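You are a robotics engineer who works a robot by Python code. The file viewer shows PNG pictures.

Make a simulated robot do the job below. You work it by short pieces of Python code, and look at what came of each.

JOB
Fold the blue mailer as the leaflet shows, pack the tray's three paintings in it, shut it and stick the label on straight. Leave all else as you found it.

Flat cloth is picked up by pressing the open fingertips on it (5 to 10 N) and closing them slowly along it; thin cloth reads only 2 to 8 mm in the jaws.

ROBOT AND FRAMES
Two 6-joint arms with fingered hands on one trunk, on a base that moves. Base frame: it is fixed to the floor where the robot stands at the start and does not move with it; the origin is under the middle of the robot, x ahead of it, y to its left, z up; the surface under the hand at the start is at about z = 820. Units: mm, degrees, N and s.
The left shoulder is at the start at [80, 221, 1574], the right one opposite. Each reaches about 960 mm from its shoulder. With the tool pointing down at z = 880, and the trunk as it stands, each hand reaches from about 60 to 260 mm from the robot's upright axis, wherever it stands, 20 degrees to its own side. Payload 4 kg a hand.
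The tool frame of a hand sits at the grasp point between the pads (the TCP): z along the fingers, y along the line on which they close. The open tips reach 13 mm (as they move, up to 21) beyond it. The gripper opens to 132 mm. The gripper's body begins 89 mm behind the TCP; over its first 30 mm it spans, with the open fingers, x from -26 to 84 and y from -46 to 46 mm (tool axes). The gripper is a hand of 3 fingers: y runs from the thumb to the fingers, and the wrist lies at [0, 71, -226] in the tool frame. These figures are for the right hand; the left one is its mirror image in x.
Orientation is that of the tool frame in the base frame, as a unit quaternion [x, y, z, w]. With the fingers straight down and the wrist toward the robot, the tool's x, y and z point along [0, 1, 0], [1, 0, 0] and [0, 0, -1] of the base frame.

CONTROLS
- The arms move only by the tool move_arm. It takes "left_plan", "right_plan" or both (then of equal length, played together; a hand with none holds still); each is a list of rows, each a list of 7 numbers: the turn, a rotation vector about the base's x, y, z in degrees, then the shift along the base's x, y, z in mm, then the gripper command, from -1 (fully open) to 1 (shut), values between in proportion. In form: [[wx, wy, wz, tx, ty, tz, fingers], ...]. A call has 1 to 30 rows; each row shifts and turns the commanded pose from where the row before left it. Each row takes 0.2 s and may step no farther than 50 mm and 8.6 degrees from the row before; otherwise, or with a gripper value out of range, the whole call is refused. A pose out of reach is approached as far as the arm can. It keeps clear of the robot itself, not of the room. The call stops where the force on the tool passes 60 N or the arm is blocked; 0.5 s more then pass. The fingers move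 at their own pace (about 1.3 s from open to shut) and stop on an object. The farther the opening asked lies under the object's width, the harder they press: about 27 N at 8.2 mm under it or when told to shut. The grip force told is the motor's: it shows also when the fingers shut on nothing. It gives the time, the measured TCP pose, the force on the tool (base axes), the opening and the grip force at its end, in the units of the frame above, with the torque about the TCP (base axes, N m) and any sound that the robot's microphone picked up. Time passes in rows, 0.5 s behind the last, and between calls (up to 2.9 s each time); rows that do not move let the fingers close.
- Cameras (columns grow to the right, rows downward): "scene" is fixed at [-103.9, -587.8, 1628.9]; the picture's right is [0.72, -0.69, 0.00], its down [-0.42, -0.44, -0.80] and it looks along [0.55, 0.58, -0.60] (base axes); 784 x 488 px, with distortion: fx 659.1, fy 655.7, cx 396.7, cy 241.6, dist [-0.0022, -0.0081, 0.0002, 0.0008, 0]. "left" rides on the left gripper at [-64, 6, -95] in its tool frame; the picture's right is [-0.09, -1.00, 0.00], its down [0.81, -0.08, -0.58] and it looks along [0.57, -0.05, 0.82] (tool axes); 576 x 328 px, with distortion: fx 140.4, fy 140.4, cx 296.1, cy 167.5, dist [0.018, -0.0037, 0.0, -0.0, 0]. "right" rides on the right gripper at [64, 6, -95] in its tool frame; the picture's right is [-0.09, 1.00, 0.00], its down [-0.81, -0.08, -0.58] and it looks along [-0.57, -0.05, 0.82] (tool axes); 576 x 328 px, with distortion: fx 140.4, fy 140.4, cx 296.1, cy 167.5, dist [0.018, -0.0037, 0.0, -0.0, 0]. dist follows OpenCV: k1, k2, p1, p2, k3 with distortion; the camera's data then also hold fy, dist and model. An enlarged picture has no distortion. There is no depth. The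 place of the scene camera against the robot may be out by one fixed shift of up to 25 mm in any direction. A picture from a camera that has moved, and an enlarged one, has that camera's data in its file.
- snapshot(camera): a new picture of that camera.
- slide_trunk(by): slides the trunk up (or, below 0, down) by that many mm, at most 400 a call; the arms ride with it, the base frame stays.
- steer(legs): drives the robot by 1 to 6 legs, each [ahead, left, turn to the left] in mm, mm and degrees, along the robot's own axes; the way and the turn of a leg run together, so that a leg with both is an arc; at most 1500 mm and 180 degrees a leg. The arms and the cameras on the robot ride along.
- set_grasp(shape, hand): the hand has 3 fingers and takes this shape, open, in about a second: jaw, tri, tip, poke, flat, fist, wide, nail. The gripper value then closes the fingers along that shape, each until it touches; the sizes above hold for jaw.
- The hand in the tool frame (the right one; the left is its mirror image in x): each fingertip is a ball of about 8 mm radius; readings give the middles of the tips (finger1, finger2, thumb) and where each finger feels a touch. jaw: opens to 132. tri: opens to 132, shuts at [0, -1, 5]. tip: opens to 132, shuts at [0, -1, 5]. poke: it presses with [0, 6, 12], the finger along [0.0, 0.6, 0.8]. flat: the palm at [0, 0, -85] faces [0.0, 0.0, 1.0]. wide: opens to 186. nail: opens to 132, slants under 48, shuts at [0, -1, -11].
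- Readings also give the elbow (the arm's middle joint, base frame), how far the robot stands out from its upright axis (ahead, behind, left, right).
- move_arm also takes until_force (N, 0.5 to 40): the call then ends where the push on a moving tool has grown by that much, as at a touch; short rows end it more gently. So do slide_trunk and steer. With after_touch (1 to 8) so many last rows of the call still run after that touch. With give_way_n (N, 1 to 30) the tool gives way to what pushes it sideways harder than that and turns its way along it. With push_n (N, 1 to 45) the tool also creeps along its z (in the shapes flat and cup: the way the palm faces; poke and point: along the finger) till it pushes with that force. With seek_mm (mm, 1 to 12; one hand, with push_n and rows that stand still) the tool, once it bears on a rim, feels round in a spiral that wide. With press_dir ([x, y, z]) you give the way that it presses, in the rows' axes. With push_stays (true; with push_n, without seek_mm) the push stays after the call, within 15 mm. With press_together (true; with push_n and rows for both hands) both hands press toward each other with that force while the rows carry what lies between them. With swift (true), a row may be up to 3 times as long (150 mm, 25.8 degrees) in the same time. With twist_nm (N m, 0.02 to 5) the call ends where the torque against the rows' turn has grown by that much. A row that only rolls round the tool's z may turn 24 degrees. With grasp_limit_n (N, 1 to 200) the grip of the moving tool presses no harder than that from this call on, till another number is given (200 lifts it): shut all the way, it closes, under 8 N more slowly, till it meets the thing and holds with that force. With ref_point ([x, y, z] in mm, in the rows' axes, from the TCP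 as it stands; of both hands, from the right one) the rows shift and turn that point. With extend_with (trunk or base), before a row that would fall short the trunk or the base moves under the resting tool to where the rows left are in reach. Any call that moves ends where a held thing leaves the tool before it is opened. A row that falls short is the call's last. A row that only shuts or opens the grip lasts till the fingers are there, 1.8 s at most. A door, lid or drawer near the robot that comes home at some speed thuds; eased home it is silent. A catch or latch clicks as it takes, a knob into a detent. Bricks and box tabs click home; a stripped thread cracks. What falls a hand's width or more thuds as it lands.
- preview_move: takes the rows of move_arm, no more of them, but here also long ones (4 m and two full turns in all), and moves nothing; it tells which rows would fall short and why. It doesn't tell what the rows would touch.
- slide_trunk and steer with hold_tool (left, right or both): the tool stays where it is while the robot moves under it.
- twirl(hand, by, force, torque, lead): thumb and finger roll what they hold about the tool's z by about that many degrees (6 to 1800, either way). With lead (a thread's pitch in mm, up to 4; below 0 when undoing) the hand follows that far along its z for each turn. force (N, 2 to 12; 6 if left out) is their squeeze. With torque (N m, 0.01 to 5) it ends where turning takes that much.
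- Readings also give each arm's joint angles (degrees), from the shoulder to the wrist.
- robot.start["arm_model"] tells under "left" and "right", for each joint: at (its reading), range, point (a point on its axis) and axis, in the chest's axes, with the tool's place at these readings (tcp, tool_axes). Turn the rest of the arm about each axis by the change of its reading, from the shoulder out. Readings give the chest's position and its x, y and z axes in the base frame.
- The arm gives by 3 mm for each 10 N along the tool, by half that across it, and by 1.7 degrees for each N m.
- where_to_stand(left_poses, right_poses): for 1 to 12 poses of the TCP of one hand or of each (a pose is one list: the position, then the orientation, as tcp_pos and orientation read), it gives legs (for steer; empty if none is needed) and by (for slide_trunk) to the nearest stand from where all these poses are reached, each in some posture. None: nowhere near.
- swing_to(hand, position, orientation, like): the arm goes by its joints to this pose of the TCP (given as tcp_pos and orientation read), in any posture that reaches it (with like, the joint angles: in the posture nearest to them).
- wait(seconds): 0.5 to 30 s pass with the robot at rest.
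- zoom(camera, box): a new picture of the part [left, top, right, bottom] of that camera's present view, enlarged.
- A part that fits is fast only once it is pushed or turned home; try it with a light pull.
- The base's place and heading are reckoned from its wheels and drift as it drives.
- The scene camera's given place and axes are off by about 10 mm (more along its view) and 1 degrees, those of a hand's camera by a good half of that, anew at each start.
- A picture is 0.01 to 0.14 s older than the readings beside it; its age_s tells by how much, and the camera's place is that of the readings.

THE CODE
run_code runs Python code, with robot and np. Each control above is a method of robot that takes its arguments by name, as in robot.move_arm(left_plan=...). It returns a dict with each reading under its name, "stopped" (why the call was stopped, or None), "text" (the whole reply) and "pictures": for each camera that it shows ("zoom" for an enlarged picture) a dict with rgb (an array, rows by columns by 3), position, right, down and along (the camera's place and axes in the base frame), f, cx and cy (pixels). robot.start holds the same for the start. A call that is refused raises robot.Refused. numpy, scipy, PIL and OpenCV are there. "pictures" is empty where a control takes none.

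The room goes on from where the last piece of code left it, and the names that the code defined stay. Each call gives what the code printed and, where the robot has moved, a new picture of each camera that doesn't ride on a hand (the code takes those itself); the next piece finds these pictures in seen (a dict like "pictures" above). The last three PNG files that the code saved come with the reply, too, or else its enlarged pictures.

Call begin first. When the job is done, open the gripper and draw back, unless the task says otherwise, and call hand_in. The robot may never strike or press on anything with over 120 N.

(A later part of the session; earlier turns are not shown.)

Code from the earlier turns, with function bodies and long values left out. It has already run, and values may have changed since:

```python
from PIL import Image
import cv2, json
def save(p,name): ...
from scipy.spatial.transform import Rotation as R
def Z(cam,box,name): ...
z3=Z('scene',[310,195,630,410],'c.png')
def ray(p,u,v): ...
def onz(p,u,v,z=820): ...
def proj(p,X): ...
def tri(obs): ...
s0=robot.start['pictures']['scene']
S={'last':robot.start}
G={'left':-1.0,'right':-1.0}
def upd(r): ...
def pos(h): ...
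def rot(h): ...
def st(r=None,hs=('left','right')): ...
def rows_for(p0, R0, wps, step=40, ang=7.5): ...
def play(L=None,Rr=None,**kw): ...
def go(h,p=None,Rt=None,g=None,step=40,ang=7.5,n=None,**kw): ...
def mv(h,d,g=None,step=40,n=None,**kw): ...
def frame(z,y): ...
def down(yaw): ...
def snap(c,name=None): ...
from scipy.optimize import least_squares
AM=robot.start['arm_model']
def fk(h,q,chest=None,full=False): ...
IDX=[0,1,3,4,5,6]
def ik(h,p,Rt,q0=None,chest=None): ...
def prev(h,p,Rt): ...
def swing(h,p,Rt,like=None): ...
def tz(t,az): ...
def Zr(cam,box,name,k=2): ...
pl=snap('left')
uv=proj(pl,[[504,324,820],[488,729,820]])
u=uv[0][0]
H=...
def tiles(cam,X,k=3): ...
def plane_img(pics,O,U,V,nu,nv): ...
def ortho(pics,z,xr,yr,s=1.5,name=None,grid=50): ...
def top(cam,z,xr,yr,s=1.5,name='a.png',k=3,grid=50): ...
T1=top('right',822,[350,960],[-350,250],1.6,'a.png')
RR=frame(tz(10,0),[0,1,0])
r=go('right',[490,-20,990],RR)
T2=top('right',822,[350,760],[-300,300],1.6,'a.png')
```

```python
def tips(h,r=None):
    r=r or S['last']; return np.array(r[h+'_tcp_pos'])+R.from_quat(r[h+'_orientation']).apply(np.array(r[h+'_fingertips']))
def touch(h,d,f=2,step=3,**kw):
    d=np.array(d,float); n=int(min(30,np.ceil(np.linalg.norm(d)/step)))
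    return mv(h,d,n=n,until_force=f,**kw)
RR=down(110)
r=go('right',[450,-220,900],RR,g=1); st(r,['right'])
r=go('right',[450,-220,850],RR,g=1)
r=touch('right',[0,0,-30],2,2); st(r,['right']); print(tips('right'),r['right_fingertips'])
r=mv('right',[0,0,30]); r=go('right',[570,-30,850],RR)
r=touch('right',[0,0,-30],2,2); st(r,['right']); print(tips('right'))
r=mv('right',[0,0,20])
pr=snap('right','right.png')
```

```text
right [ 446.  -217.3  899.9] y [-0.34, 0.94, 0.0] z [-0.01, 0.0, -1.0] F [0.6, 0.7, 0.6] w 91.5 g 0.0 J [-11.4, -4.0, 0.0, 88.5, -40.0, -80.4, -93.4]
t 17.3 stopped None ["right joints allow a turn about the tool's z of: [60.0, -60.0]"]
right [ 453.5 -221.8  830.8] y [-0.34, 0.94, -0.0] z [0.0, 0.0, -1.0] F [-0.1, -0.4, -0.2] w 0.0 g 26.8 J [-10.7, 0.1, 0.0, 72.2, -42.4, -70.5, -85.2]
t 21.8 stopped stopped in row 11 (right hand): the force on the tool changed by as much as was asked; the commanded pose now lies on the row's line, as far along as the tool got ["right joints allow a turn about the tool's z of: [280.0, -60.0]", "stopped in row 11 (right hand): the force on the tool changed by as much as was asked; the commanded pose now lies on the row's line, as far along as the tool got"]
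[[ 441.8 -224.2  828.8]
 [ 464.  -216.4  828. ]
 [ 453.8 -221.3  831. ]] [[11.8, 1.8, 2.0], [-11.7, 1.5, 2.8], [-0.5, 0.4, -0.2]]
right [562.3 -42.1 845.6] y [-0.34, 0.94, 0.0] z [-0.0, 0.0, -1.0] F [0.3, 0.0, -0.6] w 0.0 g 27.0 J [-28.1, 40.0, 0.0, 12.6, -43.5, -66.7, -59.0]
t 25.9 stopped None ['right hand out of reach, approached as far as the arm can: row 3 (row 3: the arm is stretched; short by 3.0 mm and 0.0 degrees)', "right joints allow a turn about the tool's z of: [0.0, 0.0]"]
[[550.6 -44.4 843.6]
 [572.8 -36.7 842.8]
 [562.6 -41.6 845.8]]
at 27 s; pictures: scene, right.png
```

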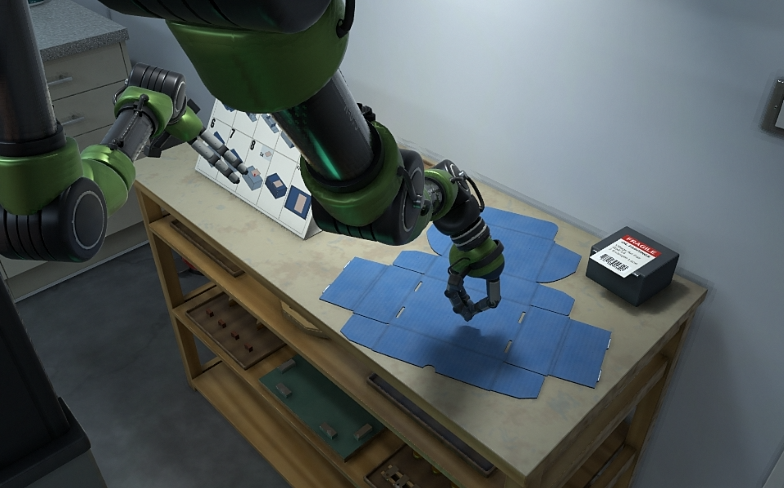

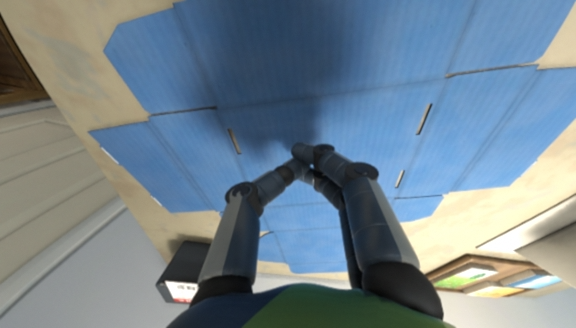

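```python
import time
t0=time.time(); r=robot.snapshot(camera='right'); print([k for k in r.keys()],time.time()-t0)
t0=time.time(); r=upd(robot.wait(seconds=0.5)); print(time.time()-t0); st(r)
def reach(h,p,Rt,ch):
    best=(1e9,None)
    for q0 in ([0,30,0,60,0,-60,0],[0,30,0,60,30,-60,120],[0,30,0,60,-30,-60,-120]):
        q,e=ik(h,np.array(p,float),Rt,q0,ch)
        if e<best[0]: best=(e,q)
        if e<.5: break
    return best
t0=time.time()
for cz in (1573,1500,1420):
    for yaw in (180,120,90,-90,-120):
        s=''
        for z in (830,900,1000):
            s+=' z%d:'%z+''.join('o' if reach('right',[x,-50,z],down(yaw),[5,1,cz])[0]<1 else '.' for x in range(400,900,60))
        print(cz,yaw,s)
print(time.time()-t0)
```

```text
['stopped', 'text', 'taken', 'pictures'] 0.8761332035064697
0.40662407875061035
left [ 400.8  476.1 1018.7] y [-0.01, -1.0, 0.0] z [0.5, -0.01, -0.86] F [0.2, -0.3, -0.5] w 131.9 g 0.0 J [42.2, -16.4, 0.0, 114.8, -15.6, -52.1, -117.0]
right [563.6 -40.3 868.8] y [-0.34, 0.94, 0.0] z [-0.01, 0.0, -1.0] F [0.3, 0.1, 0.2] w 0.0 g 27.4 J [-28.1, 29.9, 0.0, 36.5, -40.5, -77.1, -68.8]
t 27.3 stopped None []
1573 180  z830:oooo..... z900:ooooo.... z1000:ooooooo..
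1573 120  z830:ooo...... z900:oooo..... z1000:oooooo...
1573 90  z830:ooo...... z900:oooo..... z1000:..ooo....
1573 -90  z830:ooo...... z900:oooo..... z1000:oooooo...
1573 -120  z830:oooo..... z900:ooooo.... z1000:oooooo...
1500 180  z830:ooooo.... z900:oooooo... z1000:ooooooo..
1500 120  z830:oooo..... z900:ooooo.... z1000:oooooo...
1500 90  z830:oooo..... z900:.oooo.... z1000:....oo...
1500 -90  z830:ooooo.... z900:ooooo.... z1000:oooooo...
1500 -120  z830:ooooo.... z900:oooooo... z1000:ooooooo..
1420 180  z830:oooooo... z900:ooooooo.. z1000:oooooooo.
1420 120  z830:ooooo.... z900:oooooo... z1000:..ooooo..
1420 90  z830:.oooo.... z900:...oo.... z1000:.....o...
1420 -90  z830:ooooo.... z900:oooooo... z1000:ooooooo..
1420 -120  z830:oooooo... z900:ooooooo.. z1000:ooooooo..
49.08816123008728
at 27 s; pictures: scene
```

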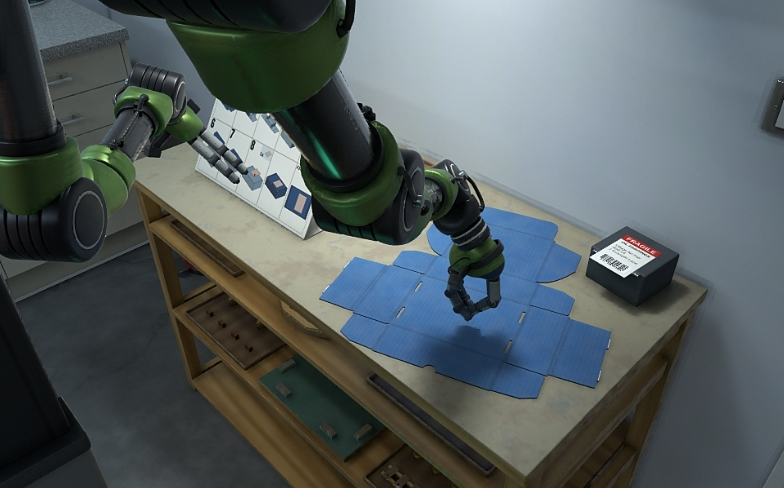

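```python
def _rm(a,t):
    K=np.array([[0,-a[2],a[1]],[a[2],0,-a[0]],[-a[1],a[0],0]]); return np.eye(3)+np.sin(t)*K+(1-np.cos(t))*K@K
_M={h:dict(P=np.array(AM[h]['point']),A=np.array([np.array(a)/max(np.linalg.norm(a),1e-9) for a in AM[h]['axis']]),at=np.array(AM[h]['at']),tcp=np.array(AM[h]['tcp']),T=R.from_matrix(np.array(AM[h]['tool_axes']).T).as_matrix(),rg=np.array(AM[h]['range'])) for h in ('left','right')}
def fk2(h,q,chest=None):
    m=_M[h]; Rm=np.array(S['last']['chest axes']).T; t=np.array(S['last']['chest position'] if chest is None else chest,float); P=[];A=[]
    for i in range(7):
        p=m['P'][i]; P.append(Rm@p+t); A.append(Rm@m['A'][i])
        if i==2: continue
        Ri=_rm(m['A'][i],np.radians(q[i]-m['at'][i])); t=t+Rm@(p-Ri@p); Rm=Rm@Ri
    return Rm@m['tcp']+t,Rm@m['T'],np.array(P),np.array(A)
def ik(h,p,Rt,q0=None,chest=None,it=40):
    q=np.array(S['last'][h+'_joint angles'] if q0 is None else q0,float); rg=_M[h]['rg'].copy(); rg[3,0]=12; M=Rt.as_matrix(); p=np.array(p,float)
    for k in range(it):
        t,A,P,Ax=fk2(h,q,chest)
        e=np.r_[p-t,cv2.Rodrigues(M@A.T)[0].ravel()*250]
        if np.linalg.norm(e)<.05: break
        J=np.r_[np.cross(Ax,t-P).T,Ax.T*250][:,IDX]
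        dq=np.degrees(np.linalg.solve(J.T@J+100*np.eye(6),J.T@e)); dq*=min(1,25/np.abs(dq).max())
        q[IDX]+=dq; q=np.clip(q,rg[:,0],rg[:,1])
    return q,float(np.linalg.norm(e))
def settle():
    return upd(robot.wait(seconds=0.5))
_play=play
def play(L=None,Rr=None,**kw):
    r=_play(L,Rr,**kw)
    short=[l for l in r['text'].split('\n') if 'out of reach' in l or 'sound' in l or 'heard' in l]
    if short: print('!!',short)
    S['mv']=r
    if not kw.get('push_stays'): 
        r2=settle()
        snd=[l for l in r2['text'].split('\n') if 'sound' in l or 'heard' in l]
        if snd: print('!!',snd)
    return r
r=go('right',[500,-120,980],frame(tz(10,0),[0,1,0]),g=-1)
r=go('left',[400,250,1020])
r=upd(robot.slide_trunk(by=-90,hold_tool='both')); st(r); print(r['chest position'])
```

```text
left [ 402.   247.8 1018.6] y [-0.01, -1.0, -0.0] z [0.5, -0.0, -0.87] F [1.4, -0.1, -1.1] w 131.9 g 0.0 J [-12.0, -24.8, 0.0, 135.4, -45.0, -90.0, -75.8]
right [ 499.3 -121.9  982.2] y [0.0, 1.0, -0.0] z [0.18, -0.0, -0.98] F [0.2, 0.2, 0.3] w 130.5 g 0.0 J [-24.3, 6.6, 0.0, 104.4, -44.7, -113.8, -79.6]
t 33.7 stopped None []
[2.5, 1.1, 1485.0]
at 34 s; pictures: scene
```

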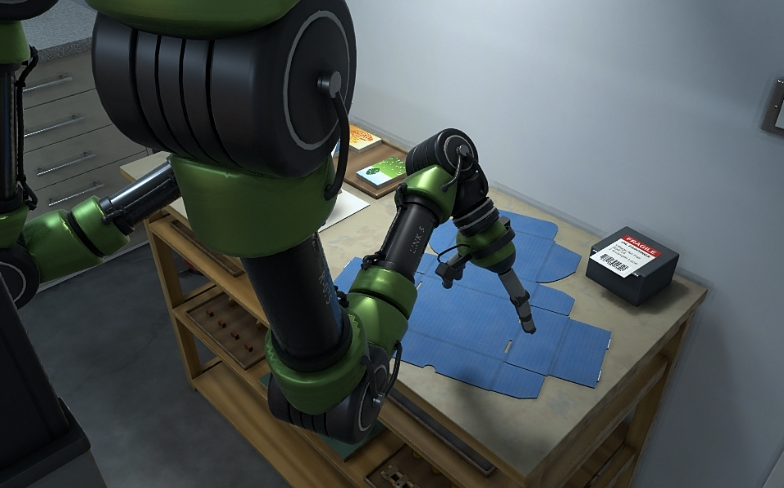

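```python
XB=[[x,y,823] for x in np.linspace(400,760,4) for y in np.linspace(-260,260,4)]
V=[('right',T1),('right',T2)]
def view(h): 
    T=tiles(h,XB,3); V.append((h,T)); return T
view('right')
for p,Rt in [([560,-180,960],frame(tz(10,90),[-1,0.3,0])),([600,-100,940],frame(tz(0,0),[-1,0.5,0]))]:
    print(ik('right',p,Rt)); r=go('right',p,Rt); view('right')
r=go('right',[450,-280,980],frame(tz(10,60),[-1,0.8,0])); view('right')
for p,Rt in [([470,120,960],frame(tz(10,0),[0,-1,0])),([540,160,960],frame(tz(10,-60),[-1,-0.6,0])),([560,60,930],frame(tz(0,0),[-1,-0.4,0]))]:
    print(ik('left',p,Rt)); r=go('left',p,Rt); view('left')
st()
ims=[ortho(T,823,(380,800),(-280,280),0.6,None,0) for h,T in V]
while len(ims)%3: ims.append(ims[0]*0)
Image.fromarray(np.vstack([np.hstack(ims[i:i+3]) for i in range(0,len(ims),3)])).save('a.png')
```

```text
(array([  -3. ,    6.1,    0. ,  101.7,   -4.8,  -70. , -157. ]), 0.005815881210906124)
(array([ -18.4,   16.1,    0. ,   85.2,  -28.4,  -72.8, -133.5]), 0.016548849317422207)
(array([ -25.7,    2.9,    0. ,  105. ,  -43.5, -112.6,  -76.5]), 0.000148970520527191)
(array([  -9.4,    1.9,    0. ,  106.1,  -19.1,  -71.9, -136. ]), 0.04940803727738266)
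(array([ -24.2,   11.8,    0. ,   89.4,  -28.8,  -73.2, -132.5]), 0.0030528851400531375)
left [562.1  58.6 931.7] y [-0.93, -0.37, -0.01] z [0.01, -0.0, -1.0] F [-0.1, 0.7, 0.4] w 131.9 g 0.0 J [-24.5, 11.3, 0.0, 90.5, -29.1, -73.4, -132.4]
right [ 447.6 -279.9  981.7] y [-0.78, 0.62, 0.02] z [0.09, 0.15, -0.99] F [-0.2, -0.2, 0.8] w 130.5 g 0.1 J [9.4, -11.4, 0.0, 123.9, -11.4, -74.3, -147.9]
t 48.4 stopped None []
at 48 s; pictures: scene, a.png
```

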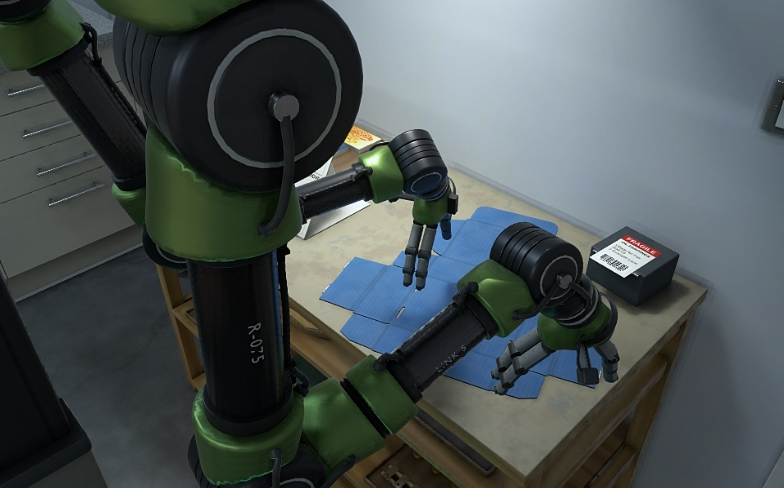

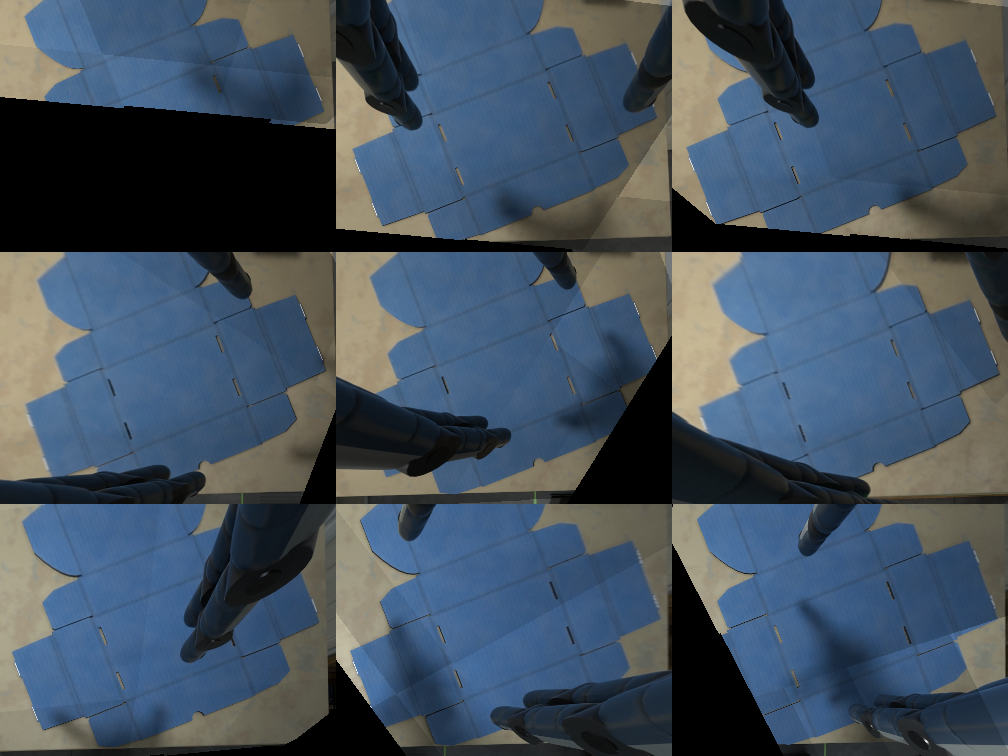

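```python
def blue(im):
    f=im.astype(np.float32); b=(f[...,2]-f[...,0])/(f[...,2]+f[...,0]+10); v=f[...,2]
    return (np.clip((b-0.1)/0.15,0,1)*np.clip((v-55)/30,0,1)).astype(np.float32)
FE=[(580,103),(507,75),(651,-79),(580,-108),(424,204),(553,254),(606,-254),(730,-204),(452,-56),(527,-207),(568,-190),(445,130),(712,-131),(485,-150)]
VV=V+[('scene',[z3])]
sP=3
def patch(T,c,hw,z=823):
    n=int(2*hw*sP)+1; return plane_img(T,[c[0]+hw,c[1]+hw,z],[0,-1/sP,0],[-1/sP,0,0],n,n)
ref=V[2][1]
obs=[]
for j,c in enumerate(FE):
    tp=blue(patch(ref,c,20))
    for i,(h,T) in enumerate(VV):
        c2=np.array(c)+(np.array([-10,-52]) if h=='scene' else 0)
        im=patch(T,c2,40); 
        m=cv2.matchTemplate(blue(im),tp,cv2.TM_CCOEFF_NORMED); _,sc,_,(u,v)=cv2.minMaxLoc(m)
        X=np.array([c2[0]+20-v/sP,c2[1]+20-u/sP,823])
        if sc>0.8 and 0<u<119 and 0<v<119: obs.append((i,j,X,sc))
for j in range(len(FE)): print(j,[(i,np.round(X[:2]-FE[j],1).tolist()) for i,jj,X,sc in obs if jj==j])
```

```text
0 [(1, [-3.3, -0.3]), (2, [0.0, 0.0]), (4, [-3.3, -5.7]), (6, [-1.7, 6.0]), (7, [1.0, 2.7]), (8, [1.7, 1.0]), (9, [-14.3, -48.0])]
1 [(1, [-1.7, 0.0]), (2, [0.0, 0.0]), (5, [-10.3, -12.3]), (6, [-2.7, 5.7]), (7, [0.0, 3.0]), (8, [1.0, 1.0]), (9, [-13.7, -46.3])]
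2 [(0, [6.7, 1.3]), (1, [-4.0, 3.3]), (2, [0.0, 0.0]), (3, [-6.3, -3.7]), (4, [-3.3, -0.7]), (5, [-13.3, -9.0]), (7, [2.7, 0.7]), (8, [2.7, -0.3]), (9, [-13.7, -47.0])]
3 [(1, [-2.7, 3.3]), (2, [0.0, 0.0]), (3, [-6.0, -2.7]), (4, [-2.7, 0.0]), (5, [-11.7, -7.3]), (7, [0.3, 2.0]), (8, [0.7, 0.7]), (9, [-14.3, -45.7])]
4 [(1, [-1.0, -2.7]), (2, [0.0, 0.0]), (3, [-3.0, -16.3]), (6, [-1.7, 3.3]), (7, [2.7, -4.7]), (9, [-12.3, -49.7])]
5 [(1, [-2.7, -3.3]), (2, [0.0, 0.0]), (6, [-0.7, 4.3]), (7, [1.3, 1.0]), (9, [-13.7, -51.7])]
6 [(0, [7.0, -0.3]), (1, [-3.3, 5.3]), (2, [0.0, 0.0]), (3, [-5.0, -2.3]), (4, [3.0, 3.0]), (5, [-10.0, -5.0]), (6, [-4.7, 7.7]), (7, [1.0, -0.7]), (8, [0.7, -2.7]), (9, [-13.7, -48.0])]
7 [(0, [9.7, 1.0]), (1, [-5.0, 5.7]), (2, [0.0, 0.0]), (3, [-4.0, -3.0]), (4, [-2.0, 0.3]), (5, [-13.3, -7.0]), (7, [6.3, -3.0]), (8, [6.7, -4.7])]
8 [(1, [-1.0, 2.0]), (2, [0.0, 0.0]), (3, [-5.0, -3.0]), (4, [-1.3, -0.3]), (5, [-8.3, -6.7]), (6, [-3.7, 7.3]), (9, [-14.0, -43.3])]
9 [(1, [-2.0, 4.3]), (2, [0.0, 0.0]), (3, [-5.3, -1.7]), (4, [10.7, 6.7]), (5, [-9.0, -4.3]), (6, [-4.3, 8.3]), (7, [-0.3, 2.7]), (8, [0.0, 1.0]), (9, [-14.3, -45.0])]
10 [(1, [-2.3, 4.3]), (2, [0.0, 0.0]), (3, [-5.3, -2.0]), (5, [-10.3, -5.3]), (6, [-4.3, 8.0]), (7, [0.0, 2.0]), (8, [0.0, 0.3]), (9, [-14.3, -45.7])]
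11 [(1, [-1.0, -1.3]), (2, [0.0, 0.0]), (6, [-2.0, 4.3]), (7, [0.7, 1.7]), (9, [-13.0, -47.0])]
12 [(0, [8.3, 1.3]), (1, [-4.7, 5.0]), (2, [0.0, 0.0]), (3, [-6.0, -3.3]), (4, [-3.0, -0.3]), (5, [-13.3, -8.3]), (7, [5.0, -1.3]), (8, [5.3, -3.3]), (9, [-12.0, -49.0])]
13 [(1, [-1.3, 3.0]), (2, [0.0, 0.0]), (3, [-5.3, -2.0]), (4, [-2.3, 1.7]), (5, [-9.0, -5.0]), (6, [-4.3, 8.3]), (8, [0.0, 1.3]), (9, [-14.7, -44.0])]
at 48 s; pictures: none, as the robot has not moved
```

```python
def camR(p): return np.stack([p['right'],p['down'],p['along']],1).astype(float)
base_scene=s0
O=[]
for i,j,X,sc in obs:
    h,T=VV[i]; p=T[0] if h!='scene' else s0
    C=camR(p); d=C.T@(X-p['position']); O.append((h,j,np.array(p['position'],float),C,d/np.linalg.norm(d)))
CI={'left':0,'right':1,'scene':2}
def res(x,ret=False):
    cams=x[:18].reshape(3,6); F=x[18:].reshape(-1,3); out=[]
    Rs=[R.from_rotvec(c[3:],degrees=True).as_matrix() for c in cams]
    for h,j,o,C,d in O:
        c=cams[CI[h]]; o2=o+C@c[:3]; d2=C@Rs[CI[h]]@d
        e=np.cross(F[j]-o2,d2); out.append(e/0.7)
    if ret: return np.linalg.norm(np.array(out)*.7,axis=1)
    pr=[cams[0,:3]/4,cams[0,3:]/.6,cams[1,:3]/4,cams[1,3:]/.6,cams[2,:3]/20,cams[2,3:]/1.,(F[:,2]-823)/1.0]
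    return np.concatenate(out+pr)
x0=np.r_[np.zeros(18),np.array([[a,b,823] for a,b in FE],float).ravel()]
sol=least_squares(res,x0,loss='soft_l1')
CAL={h:sol.x[:18].reshape(3,6)[i] for h,i in CI.items()}
for h in CAL: print(h,np.round(CAL[h],2).tolist())
FX=sol.x[18:].reshape(-1,3); print(FX)
e=res(sol.x,True)
for i in range(len(VV)): print(i,np.array([ee for ee,ob in zip(e,obs) if ob[0]==i]))
```

```text
left [-1.86, 1.02, -6.89, 0.22, -0.24, -0.43]
right [-1.13, -2.67, -12.69, -1.03, -0.56, -0.22]
scene [-13.74, -5.5, -0.3, 1.05, -0.61, -0.36]
[[ 578.   105.   822.8]
 [ 502.6   75.8  822.7]
 [ 652.   -82.1  823.1]
 [ 577.7 -112.   823. ]
 [ 418.3  203.6  823.1]
 [ 550.2  257.3  822.8]
 [ 605.2 -263.7  823.2]
 [ 736.6 -212.9  823.1]
 [ 445.9  -58.2  822.7]
 [ 523.1 -213.9  823.1]
 [ 565.3 -196.7  823. ]
 [ 439.2  130.6  823. ]
 [ 716.6 -136.4  823.3]
 [ 479.5 -155.   822.9]]
0 [0.  0.3 0.4 0.3]
1 [2.  1.3 0.8 0.4 1.2 2.3 1.  0.9 0.5 0.8 0.6 1.5 0.4 0.6]
2 [1.1 1.1 1.8 1.8 1.1 0.7 1.9 2.1 1.  1.  1.7 0.9 2.  1. ]
3 [0.2 0.1 0.4 1.  0.4 0.3 0.9 0.7 0.2 0.7]
4 [ 0.1  0.4  0.5  5.7  0.4  0.7 14.2  0.6  0.6]
5 [0.4 0.6 0.8 0.7 1.3 0.3 0.7 0.7 0.4 0.8]
6 [0.3 0.3 1.5 0.2 0.4 0.1 0.5 0.7 0.4 0.4]
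7 [0.6 0.8 0.4 0.4 3.3 0.6 0.4 0.5 0.4 0.3 0.7 0.6]
8 [0.8 0.8 0.6 0.4 0.3 0.7 0.1 0.2 0.5 0.4]
9 [0.3 0.4 0.3 0.2 0.6 0.2 0.2 0.2 0.  0.2 0.2 0.1 0.1]
at 48 s; pictures: none, as the robot has not moved
```

```python
def fix(p,cam,base=None):
    # correct a picture; zoom pictures may have own axes, so use the base picture's axes
    if p.get('fixed'): return p
    c=CAL[cam]; C=camR(base if base is not None else p); Rw=C@R.from_rotvec(c[3:],degrees=True).as_matrix()@C.T
    q=dict(p); q['position']=np.array(p['position'])+C@c[:3]
    for k in('right','down','along'): q[k]=Rw@np.array(p[k])
    q['fixed']=True; q['raw']=p; return q
print(np.round(camR(V[3][1][0])-camR(V[3][1][1]),3).tolist())
def snap(c,name=None):
    p=robot.snapshot(camera=c)['pictures'][c]
    if name: save(p,name)
    S['raw_'+c]=p
    return fix(p,c)
def Z(cam,box,name=None):
    p=robot.zoom(camera=cam,box=[int(b) for b in box])['pictures']['zoom']
    if name: save(p,name)
    return fix(p,cam)
def tiles(cam,X,k=3):
    p=snap(cam); h,w=p['rgb'].shape[:2]
    X=np.array(X,float); X=X[(X-p['position'])@p['along']>0.35*np.linalg.norm(X-p['position'],axis=1)]
    uv=proj(p,X); u0,v0=np.clip(uv.min(0),0,[w,h]); u1,v1=np.clip(uv.max(0),0,[w,h])
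    tw,th=w/k,h/k; out=[p]
    nx=max(1,int(np.ceil((u1-u0)/(tw*.92)))); ny=max(1,int(np.ceil((v1-v0)/(th*.92))))
    for i in range(nx):
        for j in range(ny):
            a=np.clip(u0+(u1-u0)*(i+.5)/nx-tw/2,0,w-tw); b=np.clip(v0+(v1-v0)*(j+.5)/ny-th/2,0,h-th)
            out.append(Z(cam,[a,b,a+tw,b+th]))
    return out
def drawtips(im,p,h,col=(255,0,0)):
    for t in tips(h):
        uv=proj(p,t)[0]; d=(t-p['position'])@p['along']
        cv2.circle(im,(int(round(uv[0])),int(round(uv[1]))),int(round(8*p['f']/d)),col,1)
ims=[]
for h in('left','right'):
    p=Z(h,[170,100,430,247]); im=p['rgb'].copy(); drawtips(im,p,h); drawtips(im,p['raw'],h,(0,255,0)); ims.append(im)
Image.fromarray(np.vstack(ims)).resize((1152,1304)).save('a.png')
p=Z('scene',[380,220,640,410]); im=p['rgb'].copy(); drawtips(im,p,'left'); drawtips(im,p,'right'); Image.fromarray(im).save('b.png')
```

```text
[[0.0, 0.0, 0.0], [0.0, 0.0, 0.0], [0.0, 0.0, 0.0]]
at 48 s; pictures: a.png, b.png
```

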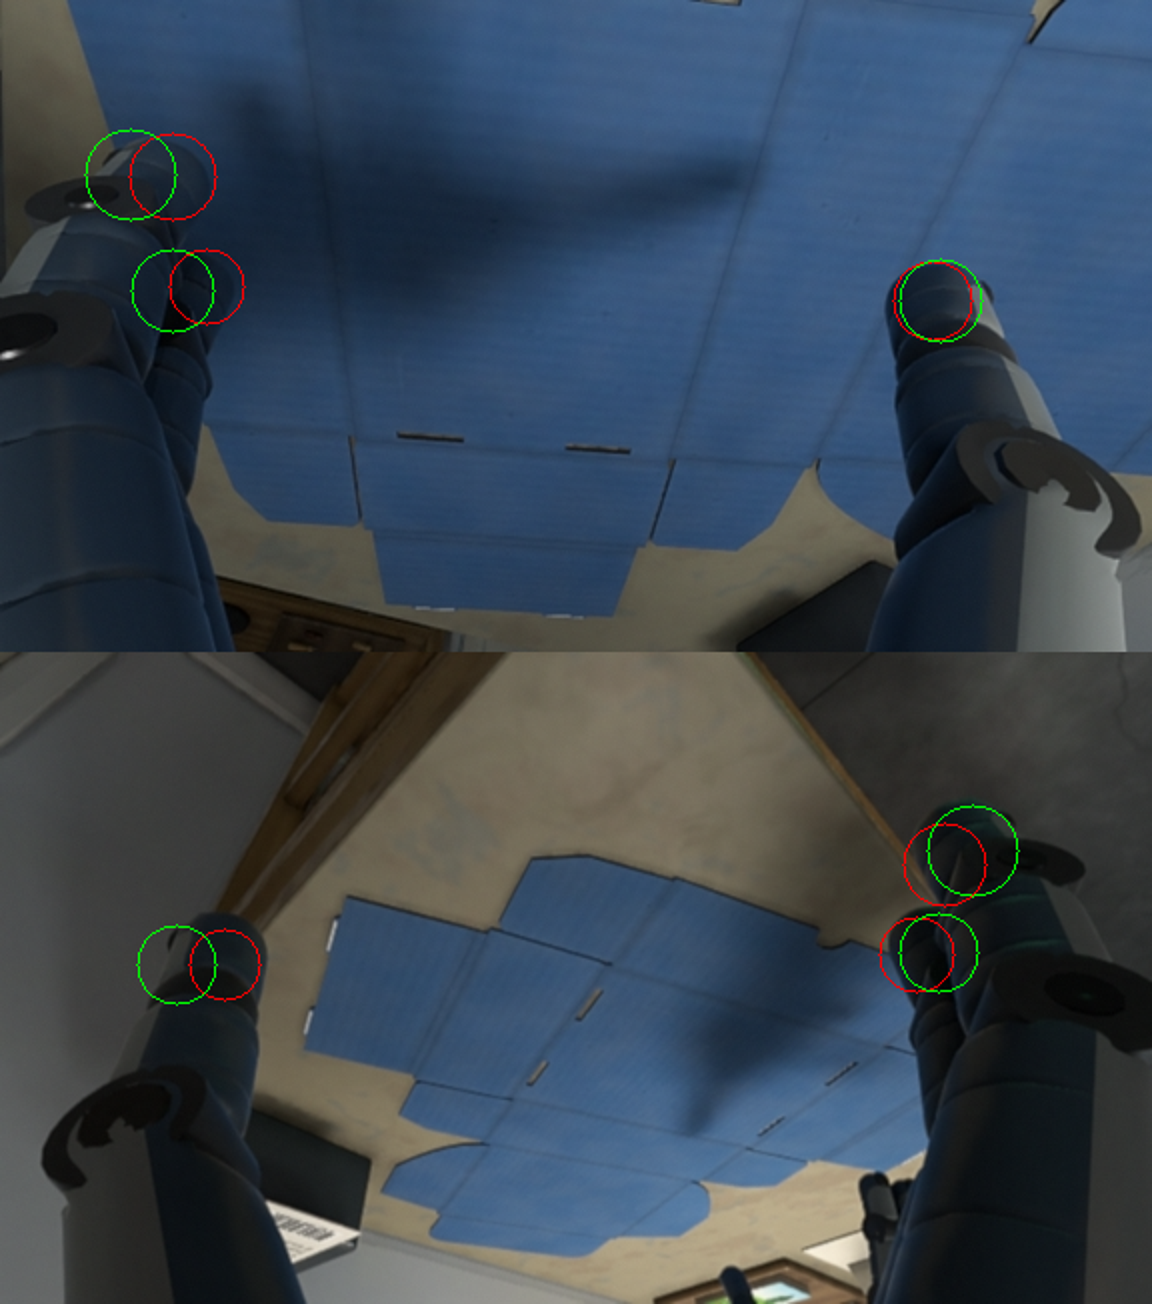

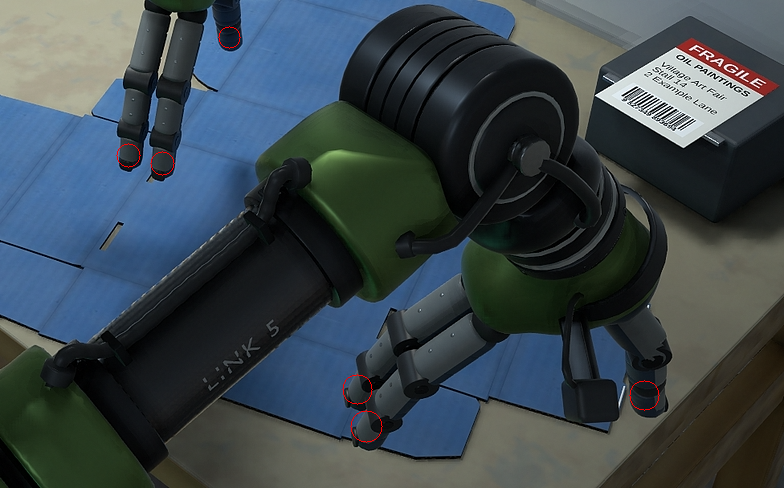

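```python
B={'c':np.array([577.6,-3.3]),'a':21.5}
def bx(d,l,z=0):
    a=np.radians(B['a']); return np.array([B['c'][0]+d*np.cos(a)-l*np.sin(a),B['c'][1]+d*np.sin(a)+l*np.cos(a),820+z])
def bv(d,l,z=0):
    a=np.radians(B['a']); return np.array([d*np.cos(a)-l*np.sin(a),d*np.sin(a)+l*np.cos(a),z])
def tob(X):
    a=np.radians(B['a']); X=np.array(X,float); x=X[...,0]-B['c'][0]; y=X[...,1]-B['c'][1]
    return np.stack([x*np.cos(a)+y*np.sin(a),-x*np.sin(a)+y*np.cos(a),X[...,2]-820],-1)
def borth(pics,z,dr,lr,s=2,name=None,grid=20):
    nu=int((lr[1]-lr[0])*s); nv=int((dr[1]-dr[0])*s)
    im=plane_img(pics,bx(dr[1],lr[1],z),bv(0,-1/s),bv(-1/s,0),nu,nv)
    if grid:
        ds=range(int(np.ceil(dr[0]/grid)*grid),int(dr[1])+1,grid); ls=range(int(np.ceil(lr[0]/grid)*grid),int(lr[1])+1,grid)
        for d in ds:
            v=int(round((dr[1]-d)*s)); cv2.putText(im,str(d),(2,v+4),0,.4,(255,255,0),1)
            for l in ls: cv2.drawMarker(im,(int(round((lr[1]-l)*s)),v),(255,255,0),cv2.MARKER_CROSS,4,1)
        for l in ls: cv2.putText(im,str(l),(int(round((lr[1]-l)*s))-12,12),0,.35,(255,255,0),1)
    if name: Image.fromarray(im).save(name)
    return im
Tf=[fix(p,'right') for p in V[3][1]]
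borth(Tf,3,(-160,100),(-260,260),2.4,'a.png')
borth([fix(p,'right') for p in V[0][1]],3,(50,370),(-200,200),2.8,'b.png');
```

```text
at 48 s; pictures: a.png, b.png
```

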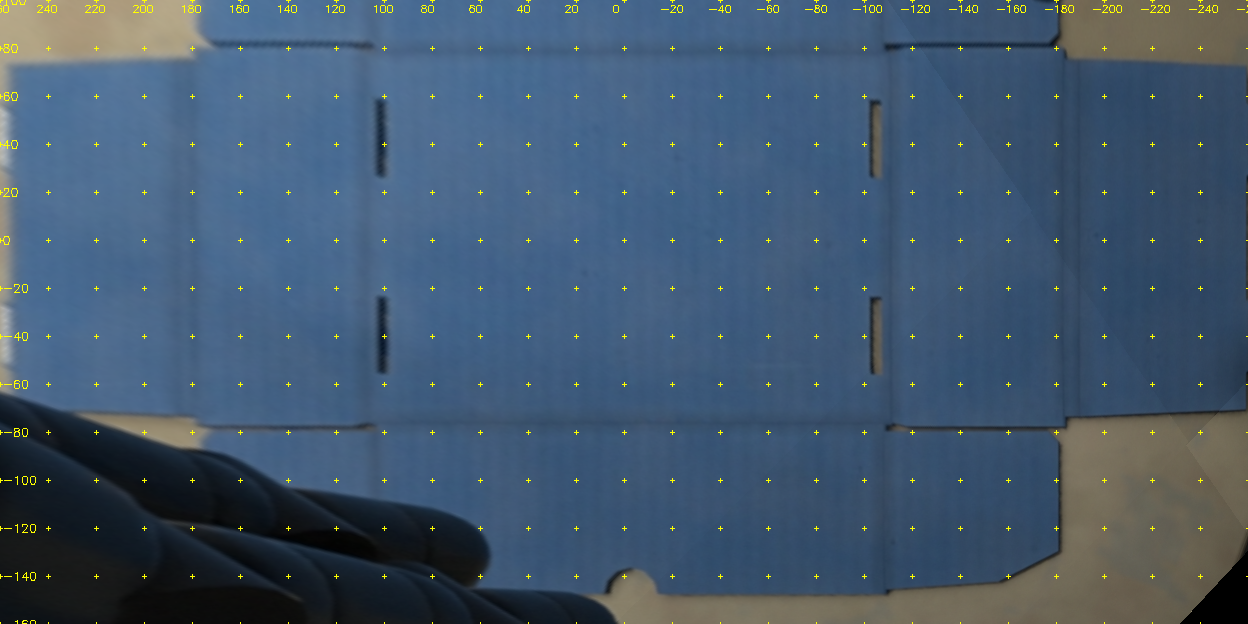

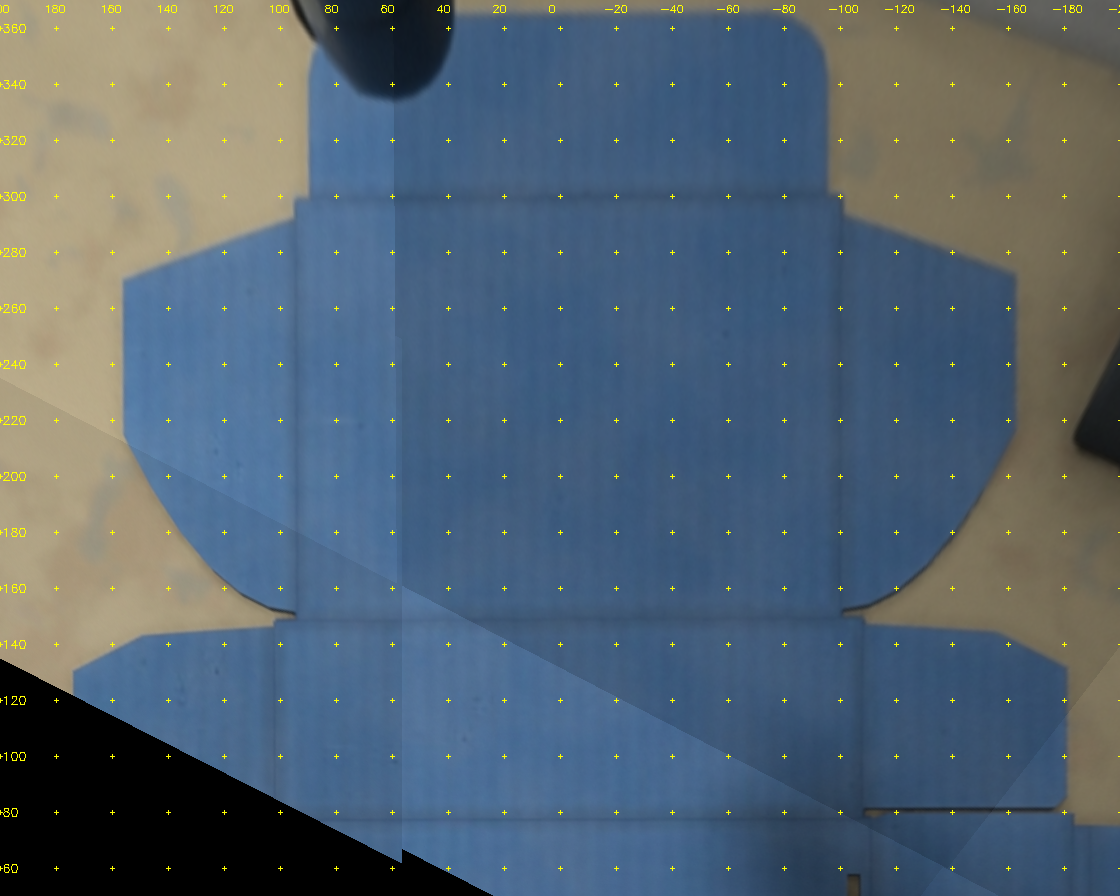

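```python
B['c']=bx(0.7,-2.5)[:2]; print(B)
r=go('left',[470,170,980],frame(tz(10,-40),[-0.7,-1,0]))
r=go('right',[560,-190,930],down(136))
def handview(h,cam):
    T=tiles(cam,pos(h)+rot(h).apply([[0,y,z] for y in(-90,90) for z in(-130,30)]),4 if cam=='scene' else 3)
    s=1.6; Rm=rot(h).as_matrix()
    im=plane_img(T,pos(h)+Rm@[0,100,-150],-Rm[:,1]/s,Rm[:,2]/s,int(200*s),int(185*s))
    for y in range(-80,81,20):
        for z in range(-140,21,20): cv2.drawMarker(im,(int((100-y)*s),int((z+150)*s)),(255,255,0) if (y or z) else (255,0,0),cv2.MARKER_CROSS,4,1)
    return im
def shape(h,s):
    r=upd(robot.set_grasp(shape=s,hand=h)); G[h]=-1.; return settle()
def grip(h,g,**kw):
    return play(**{('L' if h=='left' else 'Rr'):[[0]*6+[g]]},**kw)
ims=[]
for s,g in [('jaw',0.2),('jaw',0.7),('jaw',0.95),('nail',0.3),('nail',0.6),('nail',0.95),('tip',0.9),('poke',-1),('poke',1),('flat',-1),('flat',1),('fist',-1)]:
    if S['last']['right_shape']!=s: shape('right',s)
    grip('right',g); settle()
    im=handview('right','scene'); cv2.putText(im,f'{s} {g}',(5,15),0,.5,(255,255,255),1); ims.append(im)
    print(s,g,S['last']['right_grip_width'],S['last']['right_fingertips'])
Image.fromarray(np.vstack([np.hstack(ims[i:i+4]) for i in range(0,len(ims),4)])).save('a.png')
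```

```text
{'c': array([579.2,  -5.4]), 'a': 21.5}
jaw 0.2 52.7 [[12.6, 33.4, 4.7], [-12.1, 34.1, 5.3], [-0.5, -36.1, 4.1]]
jaw 0.7 21.1 [[11.8, 17.9, 4.9], [-11.7, 17.8, 5.1], [-0.6, -18.9, 4.6]]
jaw 0.95 3.8 [[11.9, 10.0, 4.7], [-12.1, 9.7, 5.3], [0.3, -10.7, 4.1]]
nail 0.3 46.2 [[12.0, 30.6, -10.9], [-11.9, 31.4, -11.0], [-1.0, -31.7, -11.6]]
nail 0.6 26.9 [[11.9, 20.7, -11.7], [-12.1, 21.1, -11.4], [-0.5, -23.0, -11.7]]
nail 0.95 3.6 [[11.5, 8.6, -11.1], [-11.6, 9.5, -10.7], [0.0, -10.3, -11.1]]
tip 0.9 7.2 [[12.1, 10.9, 5.1], [-12.0, 10.6, 4.8], [0.2, -11.7, 4.3]]
poke -1 0.0 [[12.1, 14.7, -20.5], [-12.7, 14.3, -22.0], [0.4, 26.2, -13.7]]
poke 1 0.0 [[12.1, 14.7, -20.5], [-12.7, 14.3, -22.0], [0.4, 26.2, -13.7]]
flat -1 126.1 [[12.4, 11.5, 14.4], [-12.1, 12.9, 15.3], [-0.5, 20.3, 2.5]]
flat 1 0.2 [[11.5, 13.1, 15.5], [-11.9, 13.3, 15.0], [-0.5, 20.3, 2.5]]
fist -1 0.2 [[12.0, -35.2, -78.9], [-12.2, -36.7, -76.9], [0.3, 9.8, 2.7]]
at 88 s; pictures: scene, a.png
```

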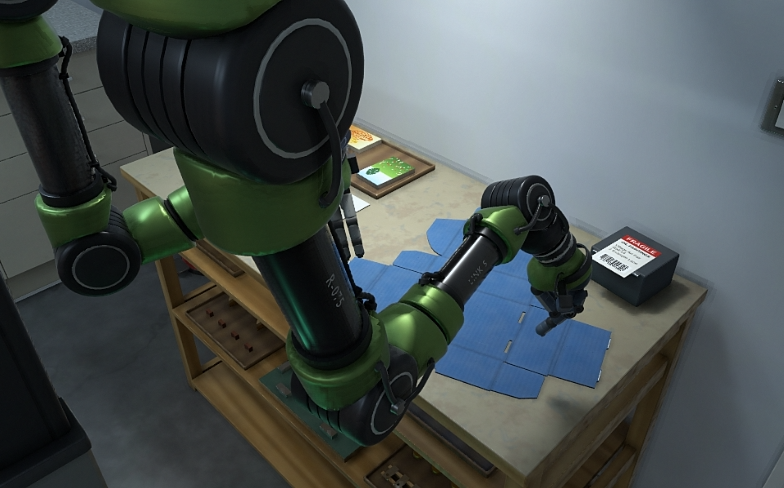

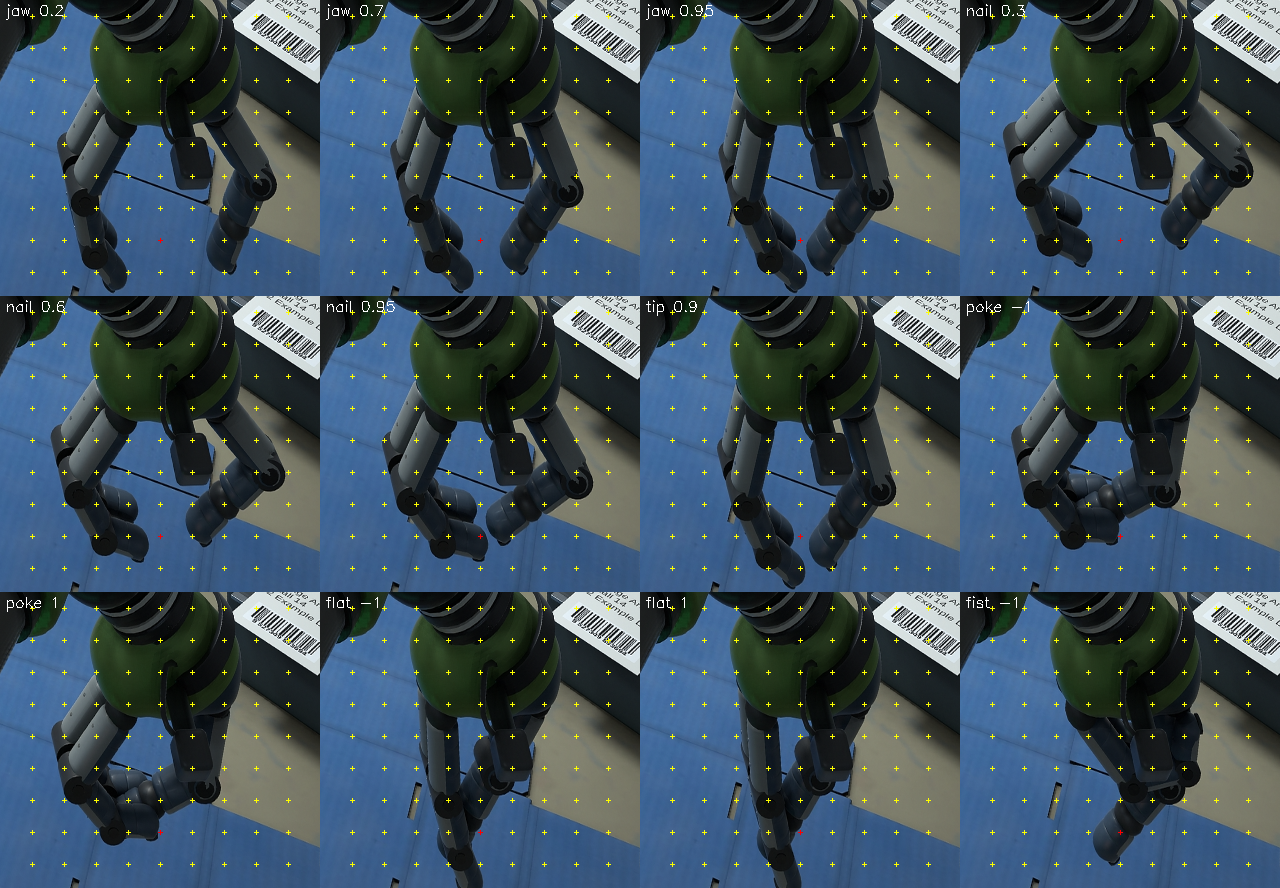

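```python
shape('right','jaw')
r=go('left',[450,230,980])
for p,y in [(bx(0,0,15),141.5),([510,15,835],120)]: print(ik('right',p,down(y)))
r=go('right',bx(0,0,70),down(141.5),g=-1)
r=go('right',bx(0,0,25),down(141.5))
r=touch('right',[0,0,-16],3,2); st(None,['right']); print(tips('right'))
```

```text
(array([-30.3,  24. ,   0. ,  55.4, -40.1, -68.4, -99.6]), 0.001678759012681602)
(array([-36.9,  19.9,   0. ,  61.7, -39.7, -88. , -79.4]), 0.012166411175583394)
right [578.9  -6.9 846.4] y [-0.78, 0.62, -0.0] z [-0.0, -0.0, -1.0] F [0.1, -0.3, 1.3] w 58.2 g 0.1 J [-30.3, 22.2, 0.0, 60.7, -39.6, -71.0, -101.7]
t 99.6 stopped None []
[[618.  -53.5 894.7]
 [633.6 -35.  894.6]
 [604.5 -27.  832.5]]
at 100 s; pictures: scene
```

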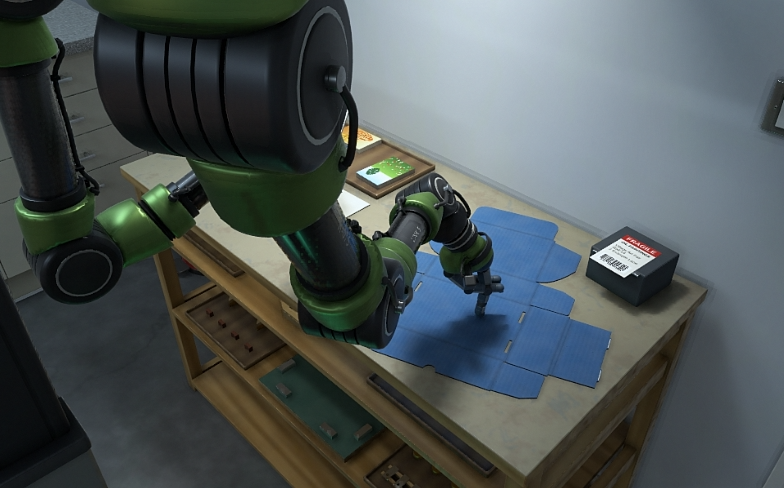

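```python
r=mv('right',[0,0,80])
print(S['last']['right_fingertips'])
ims=[handview('right','scene')]
for s in ['wide','jaw']:
    shape('right',s); robot.wait(seconds=1.5); settle(); print(s,S['last']['right_fingertips'],S['last']['right_grip_width']); ims.append(handview('right','scene'))
Image.fromarray(np.hstack(ims)).save('a.png'); snap('right','right.png');
```

```text
[[12.1, -59.8, -48.1], [-12.1, -60.4, -48.1], [-0.4, -34.8, 13.5]]
wide [[11.7, -52.6, -32.8], [-11.8, -53.9, -32.6], [-0.3, -44.7, 12.0]] 58.2
jaw [[11.8, -31.3, -14.2], [-11.9, -31.1, -14.0], [-0.1, -12.6, 10.0]] 0.0
at 117 s; pictures: scene, a.png, right.png
```

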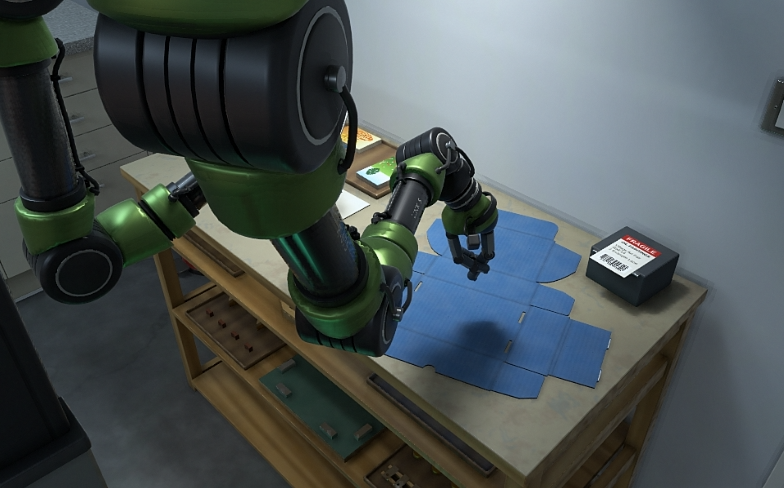

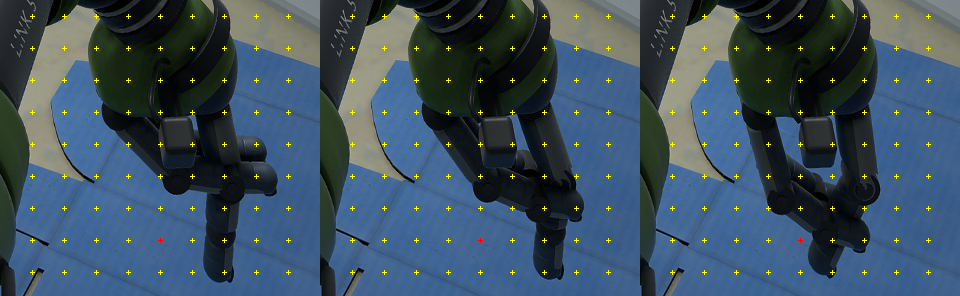

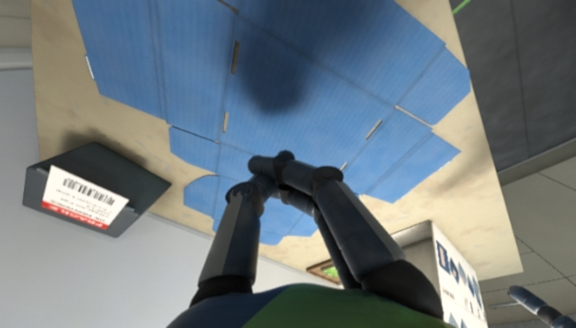

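```python
for s in ['wide','jaw','wide','jaw']:
    shape('right',s); robot.wait(seconds=1.5); settle(); print(s,S['last']['right_fingertips'],S['last']['right_grip_width'])
    if s=='jaw' and S['last']['right_fingertips'][0][1]>70: break
```

```text
wide [[11.9, 100.5, -12.5], [-12.1, 102.3, -12.5], [-0.7, -102.4, -13.5]] 185.3
jaw [[12.5, 73.9, 4.2], [-11.6, 74.2, 4.8], [-0.3, -75.2, 3.7]] 131.5
at 127 s; pictures: scene
```

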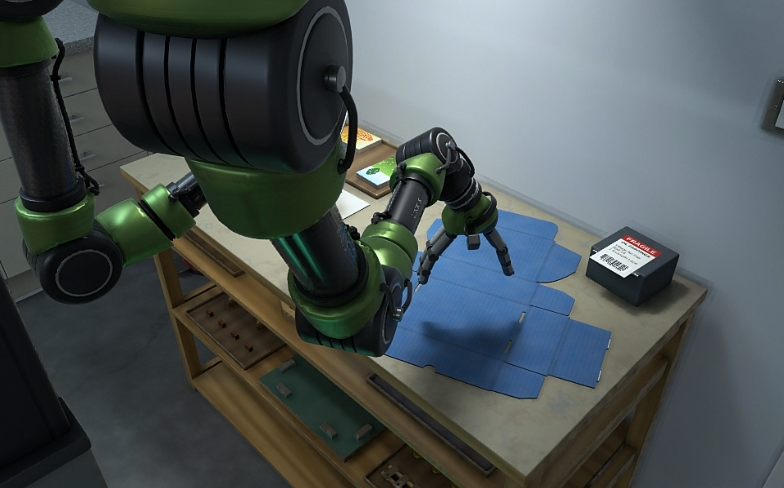

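```python
r=go('right',bx(0,0,28),down(141.5),g=-1)
r=touch('right',[0,0,-16],3,2); st(None,['right']); print(tips('right'))
print(S['last']['text'])
```

```text
right [580.2  -5.8 836.2] y [-0.78, 0.62, 0.0] z [0.0, 0.0, -1.0] F [-0.4, 0.7, 1.6] w 132.2 g 0.0 J [-30.3, 22.9, 0.0, 57.8, -39.9, -69.4, -100.4]
t 131.3 stopped None []
[[515.3  30.7 830. ]
 [530.   50.  830.2]
 [639.1 -52.5 832.5]]
clock: 131.3
left_tcp_pos: [450.7, 229.2, 980.1]
left_orientation: [0.95, -0.299, 0.082, 0.034]
left_force: [-1.0, -0.2, 0.4]
left_mean force: [-0.19, 0.3, 0.21]
left_wrist_torque: [0.0, -0.01, 0.01]
left_grip_width: 131.9
left_grasp_force: 0.0
left_shape: jaw
left_fingertips: [[-11.5, 74.6, 5.3], [12.3, 73.5, 5.0], [-0.2, -74.9, 3.8]]
left_joint angles: [-4.5, -10.6, 0.0, 122.8, -28.5, -83.3, -120.8]
left_elbow: [46.5, 222.6, 1104.8]
right_tcp_pos: [580.2, -5.8, 836.2]
right_orientation: [-0.433, 0.901, 0.0, 0.0]
right_force: [-0.4, 0.7, 1.6]
right_mean force: [-0.38, -0.15, 1.25]
right_wrist_torque: [0.02, 0.05, -0.01]
right_grip_width: 132.2
right_grasp_force: 0.0
right_shape: jaw
right_fingertips: [[12.1, 73.5, 6.2], [-12.2, 74.1, 6.0], [-0.3, -75.2, 3.7]]
right_touch: [[12.4, 74.2, 13.0], [-11.9, 73.3, 12.8], [-0.3, -74.6, 12.8]]
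right_joint angles: [-30.3, 22.9, 0.0, 57.8, -39.9, -69.4, -100.4]
right_elbow: [237.7, -128.8, 1153.6]
trunk travel left (down, up): [-738.0, 102.0]
robot x, y, heading: [-2.3, 3.9, -0.3]
stands out: [653.0, 290.0, 305.0, 318.0]
chest position: [2.6, 0.8, 1485.1]
chest axes: [[1.0, 0.0, -0.0018], [0.0, 1.0, -0.0006], [0.0018, 0.0006, 1.0]]
at 131 s; pictures: scene
```

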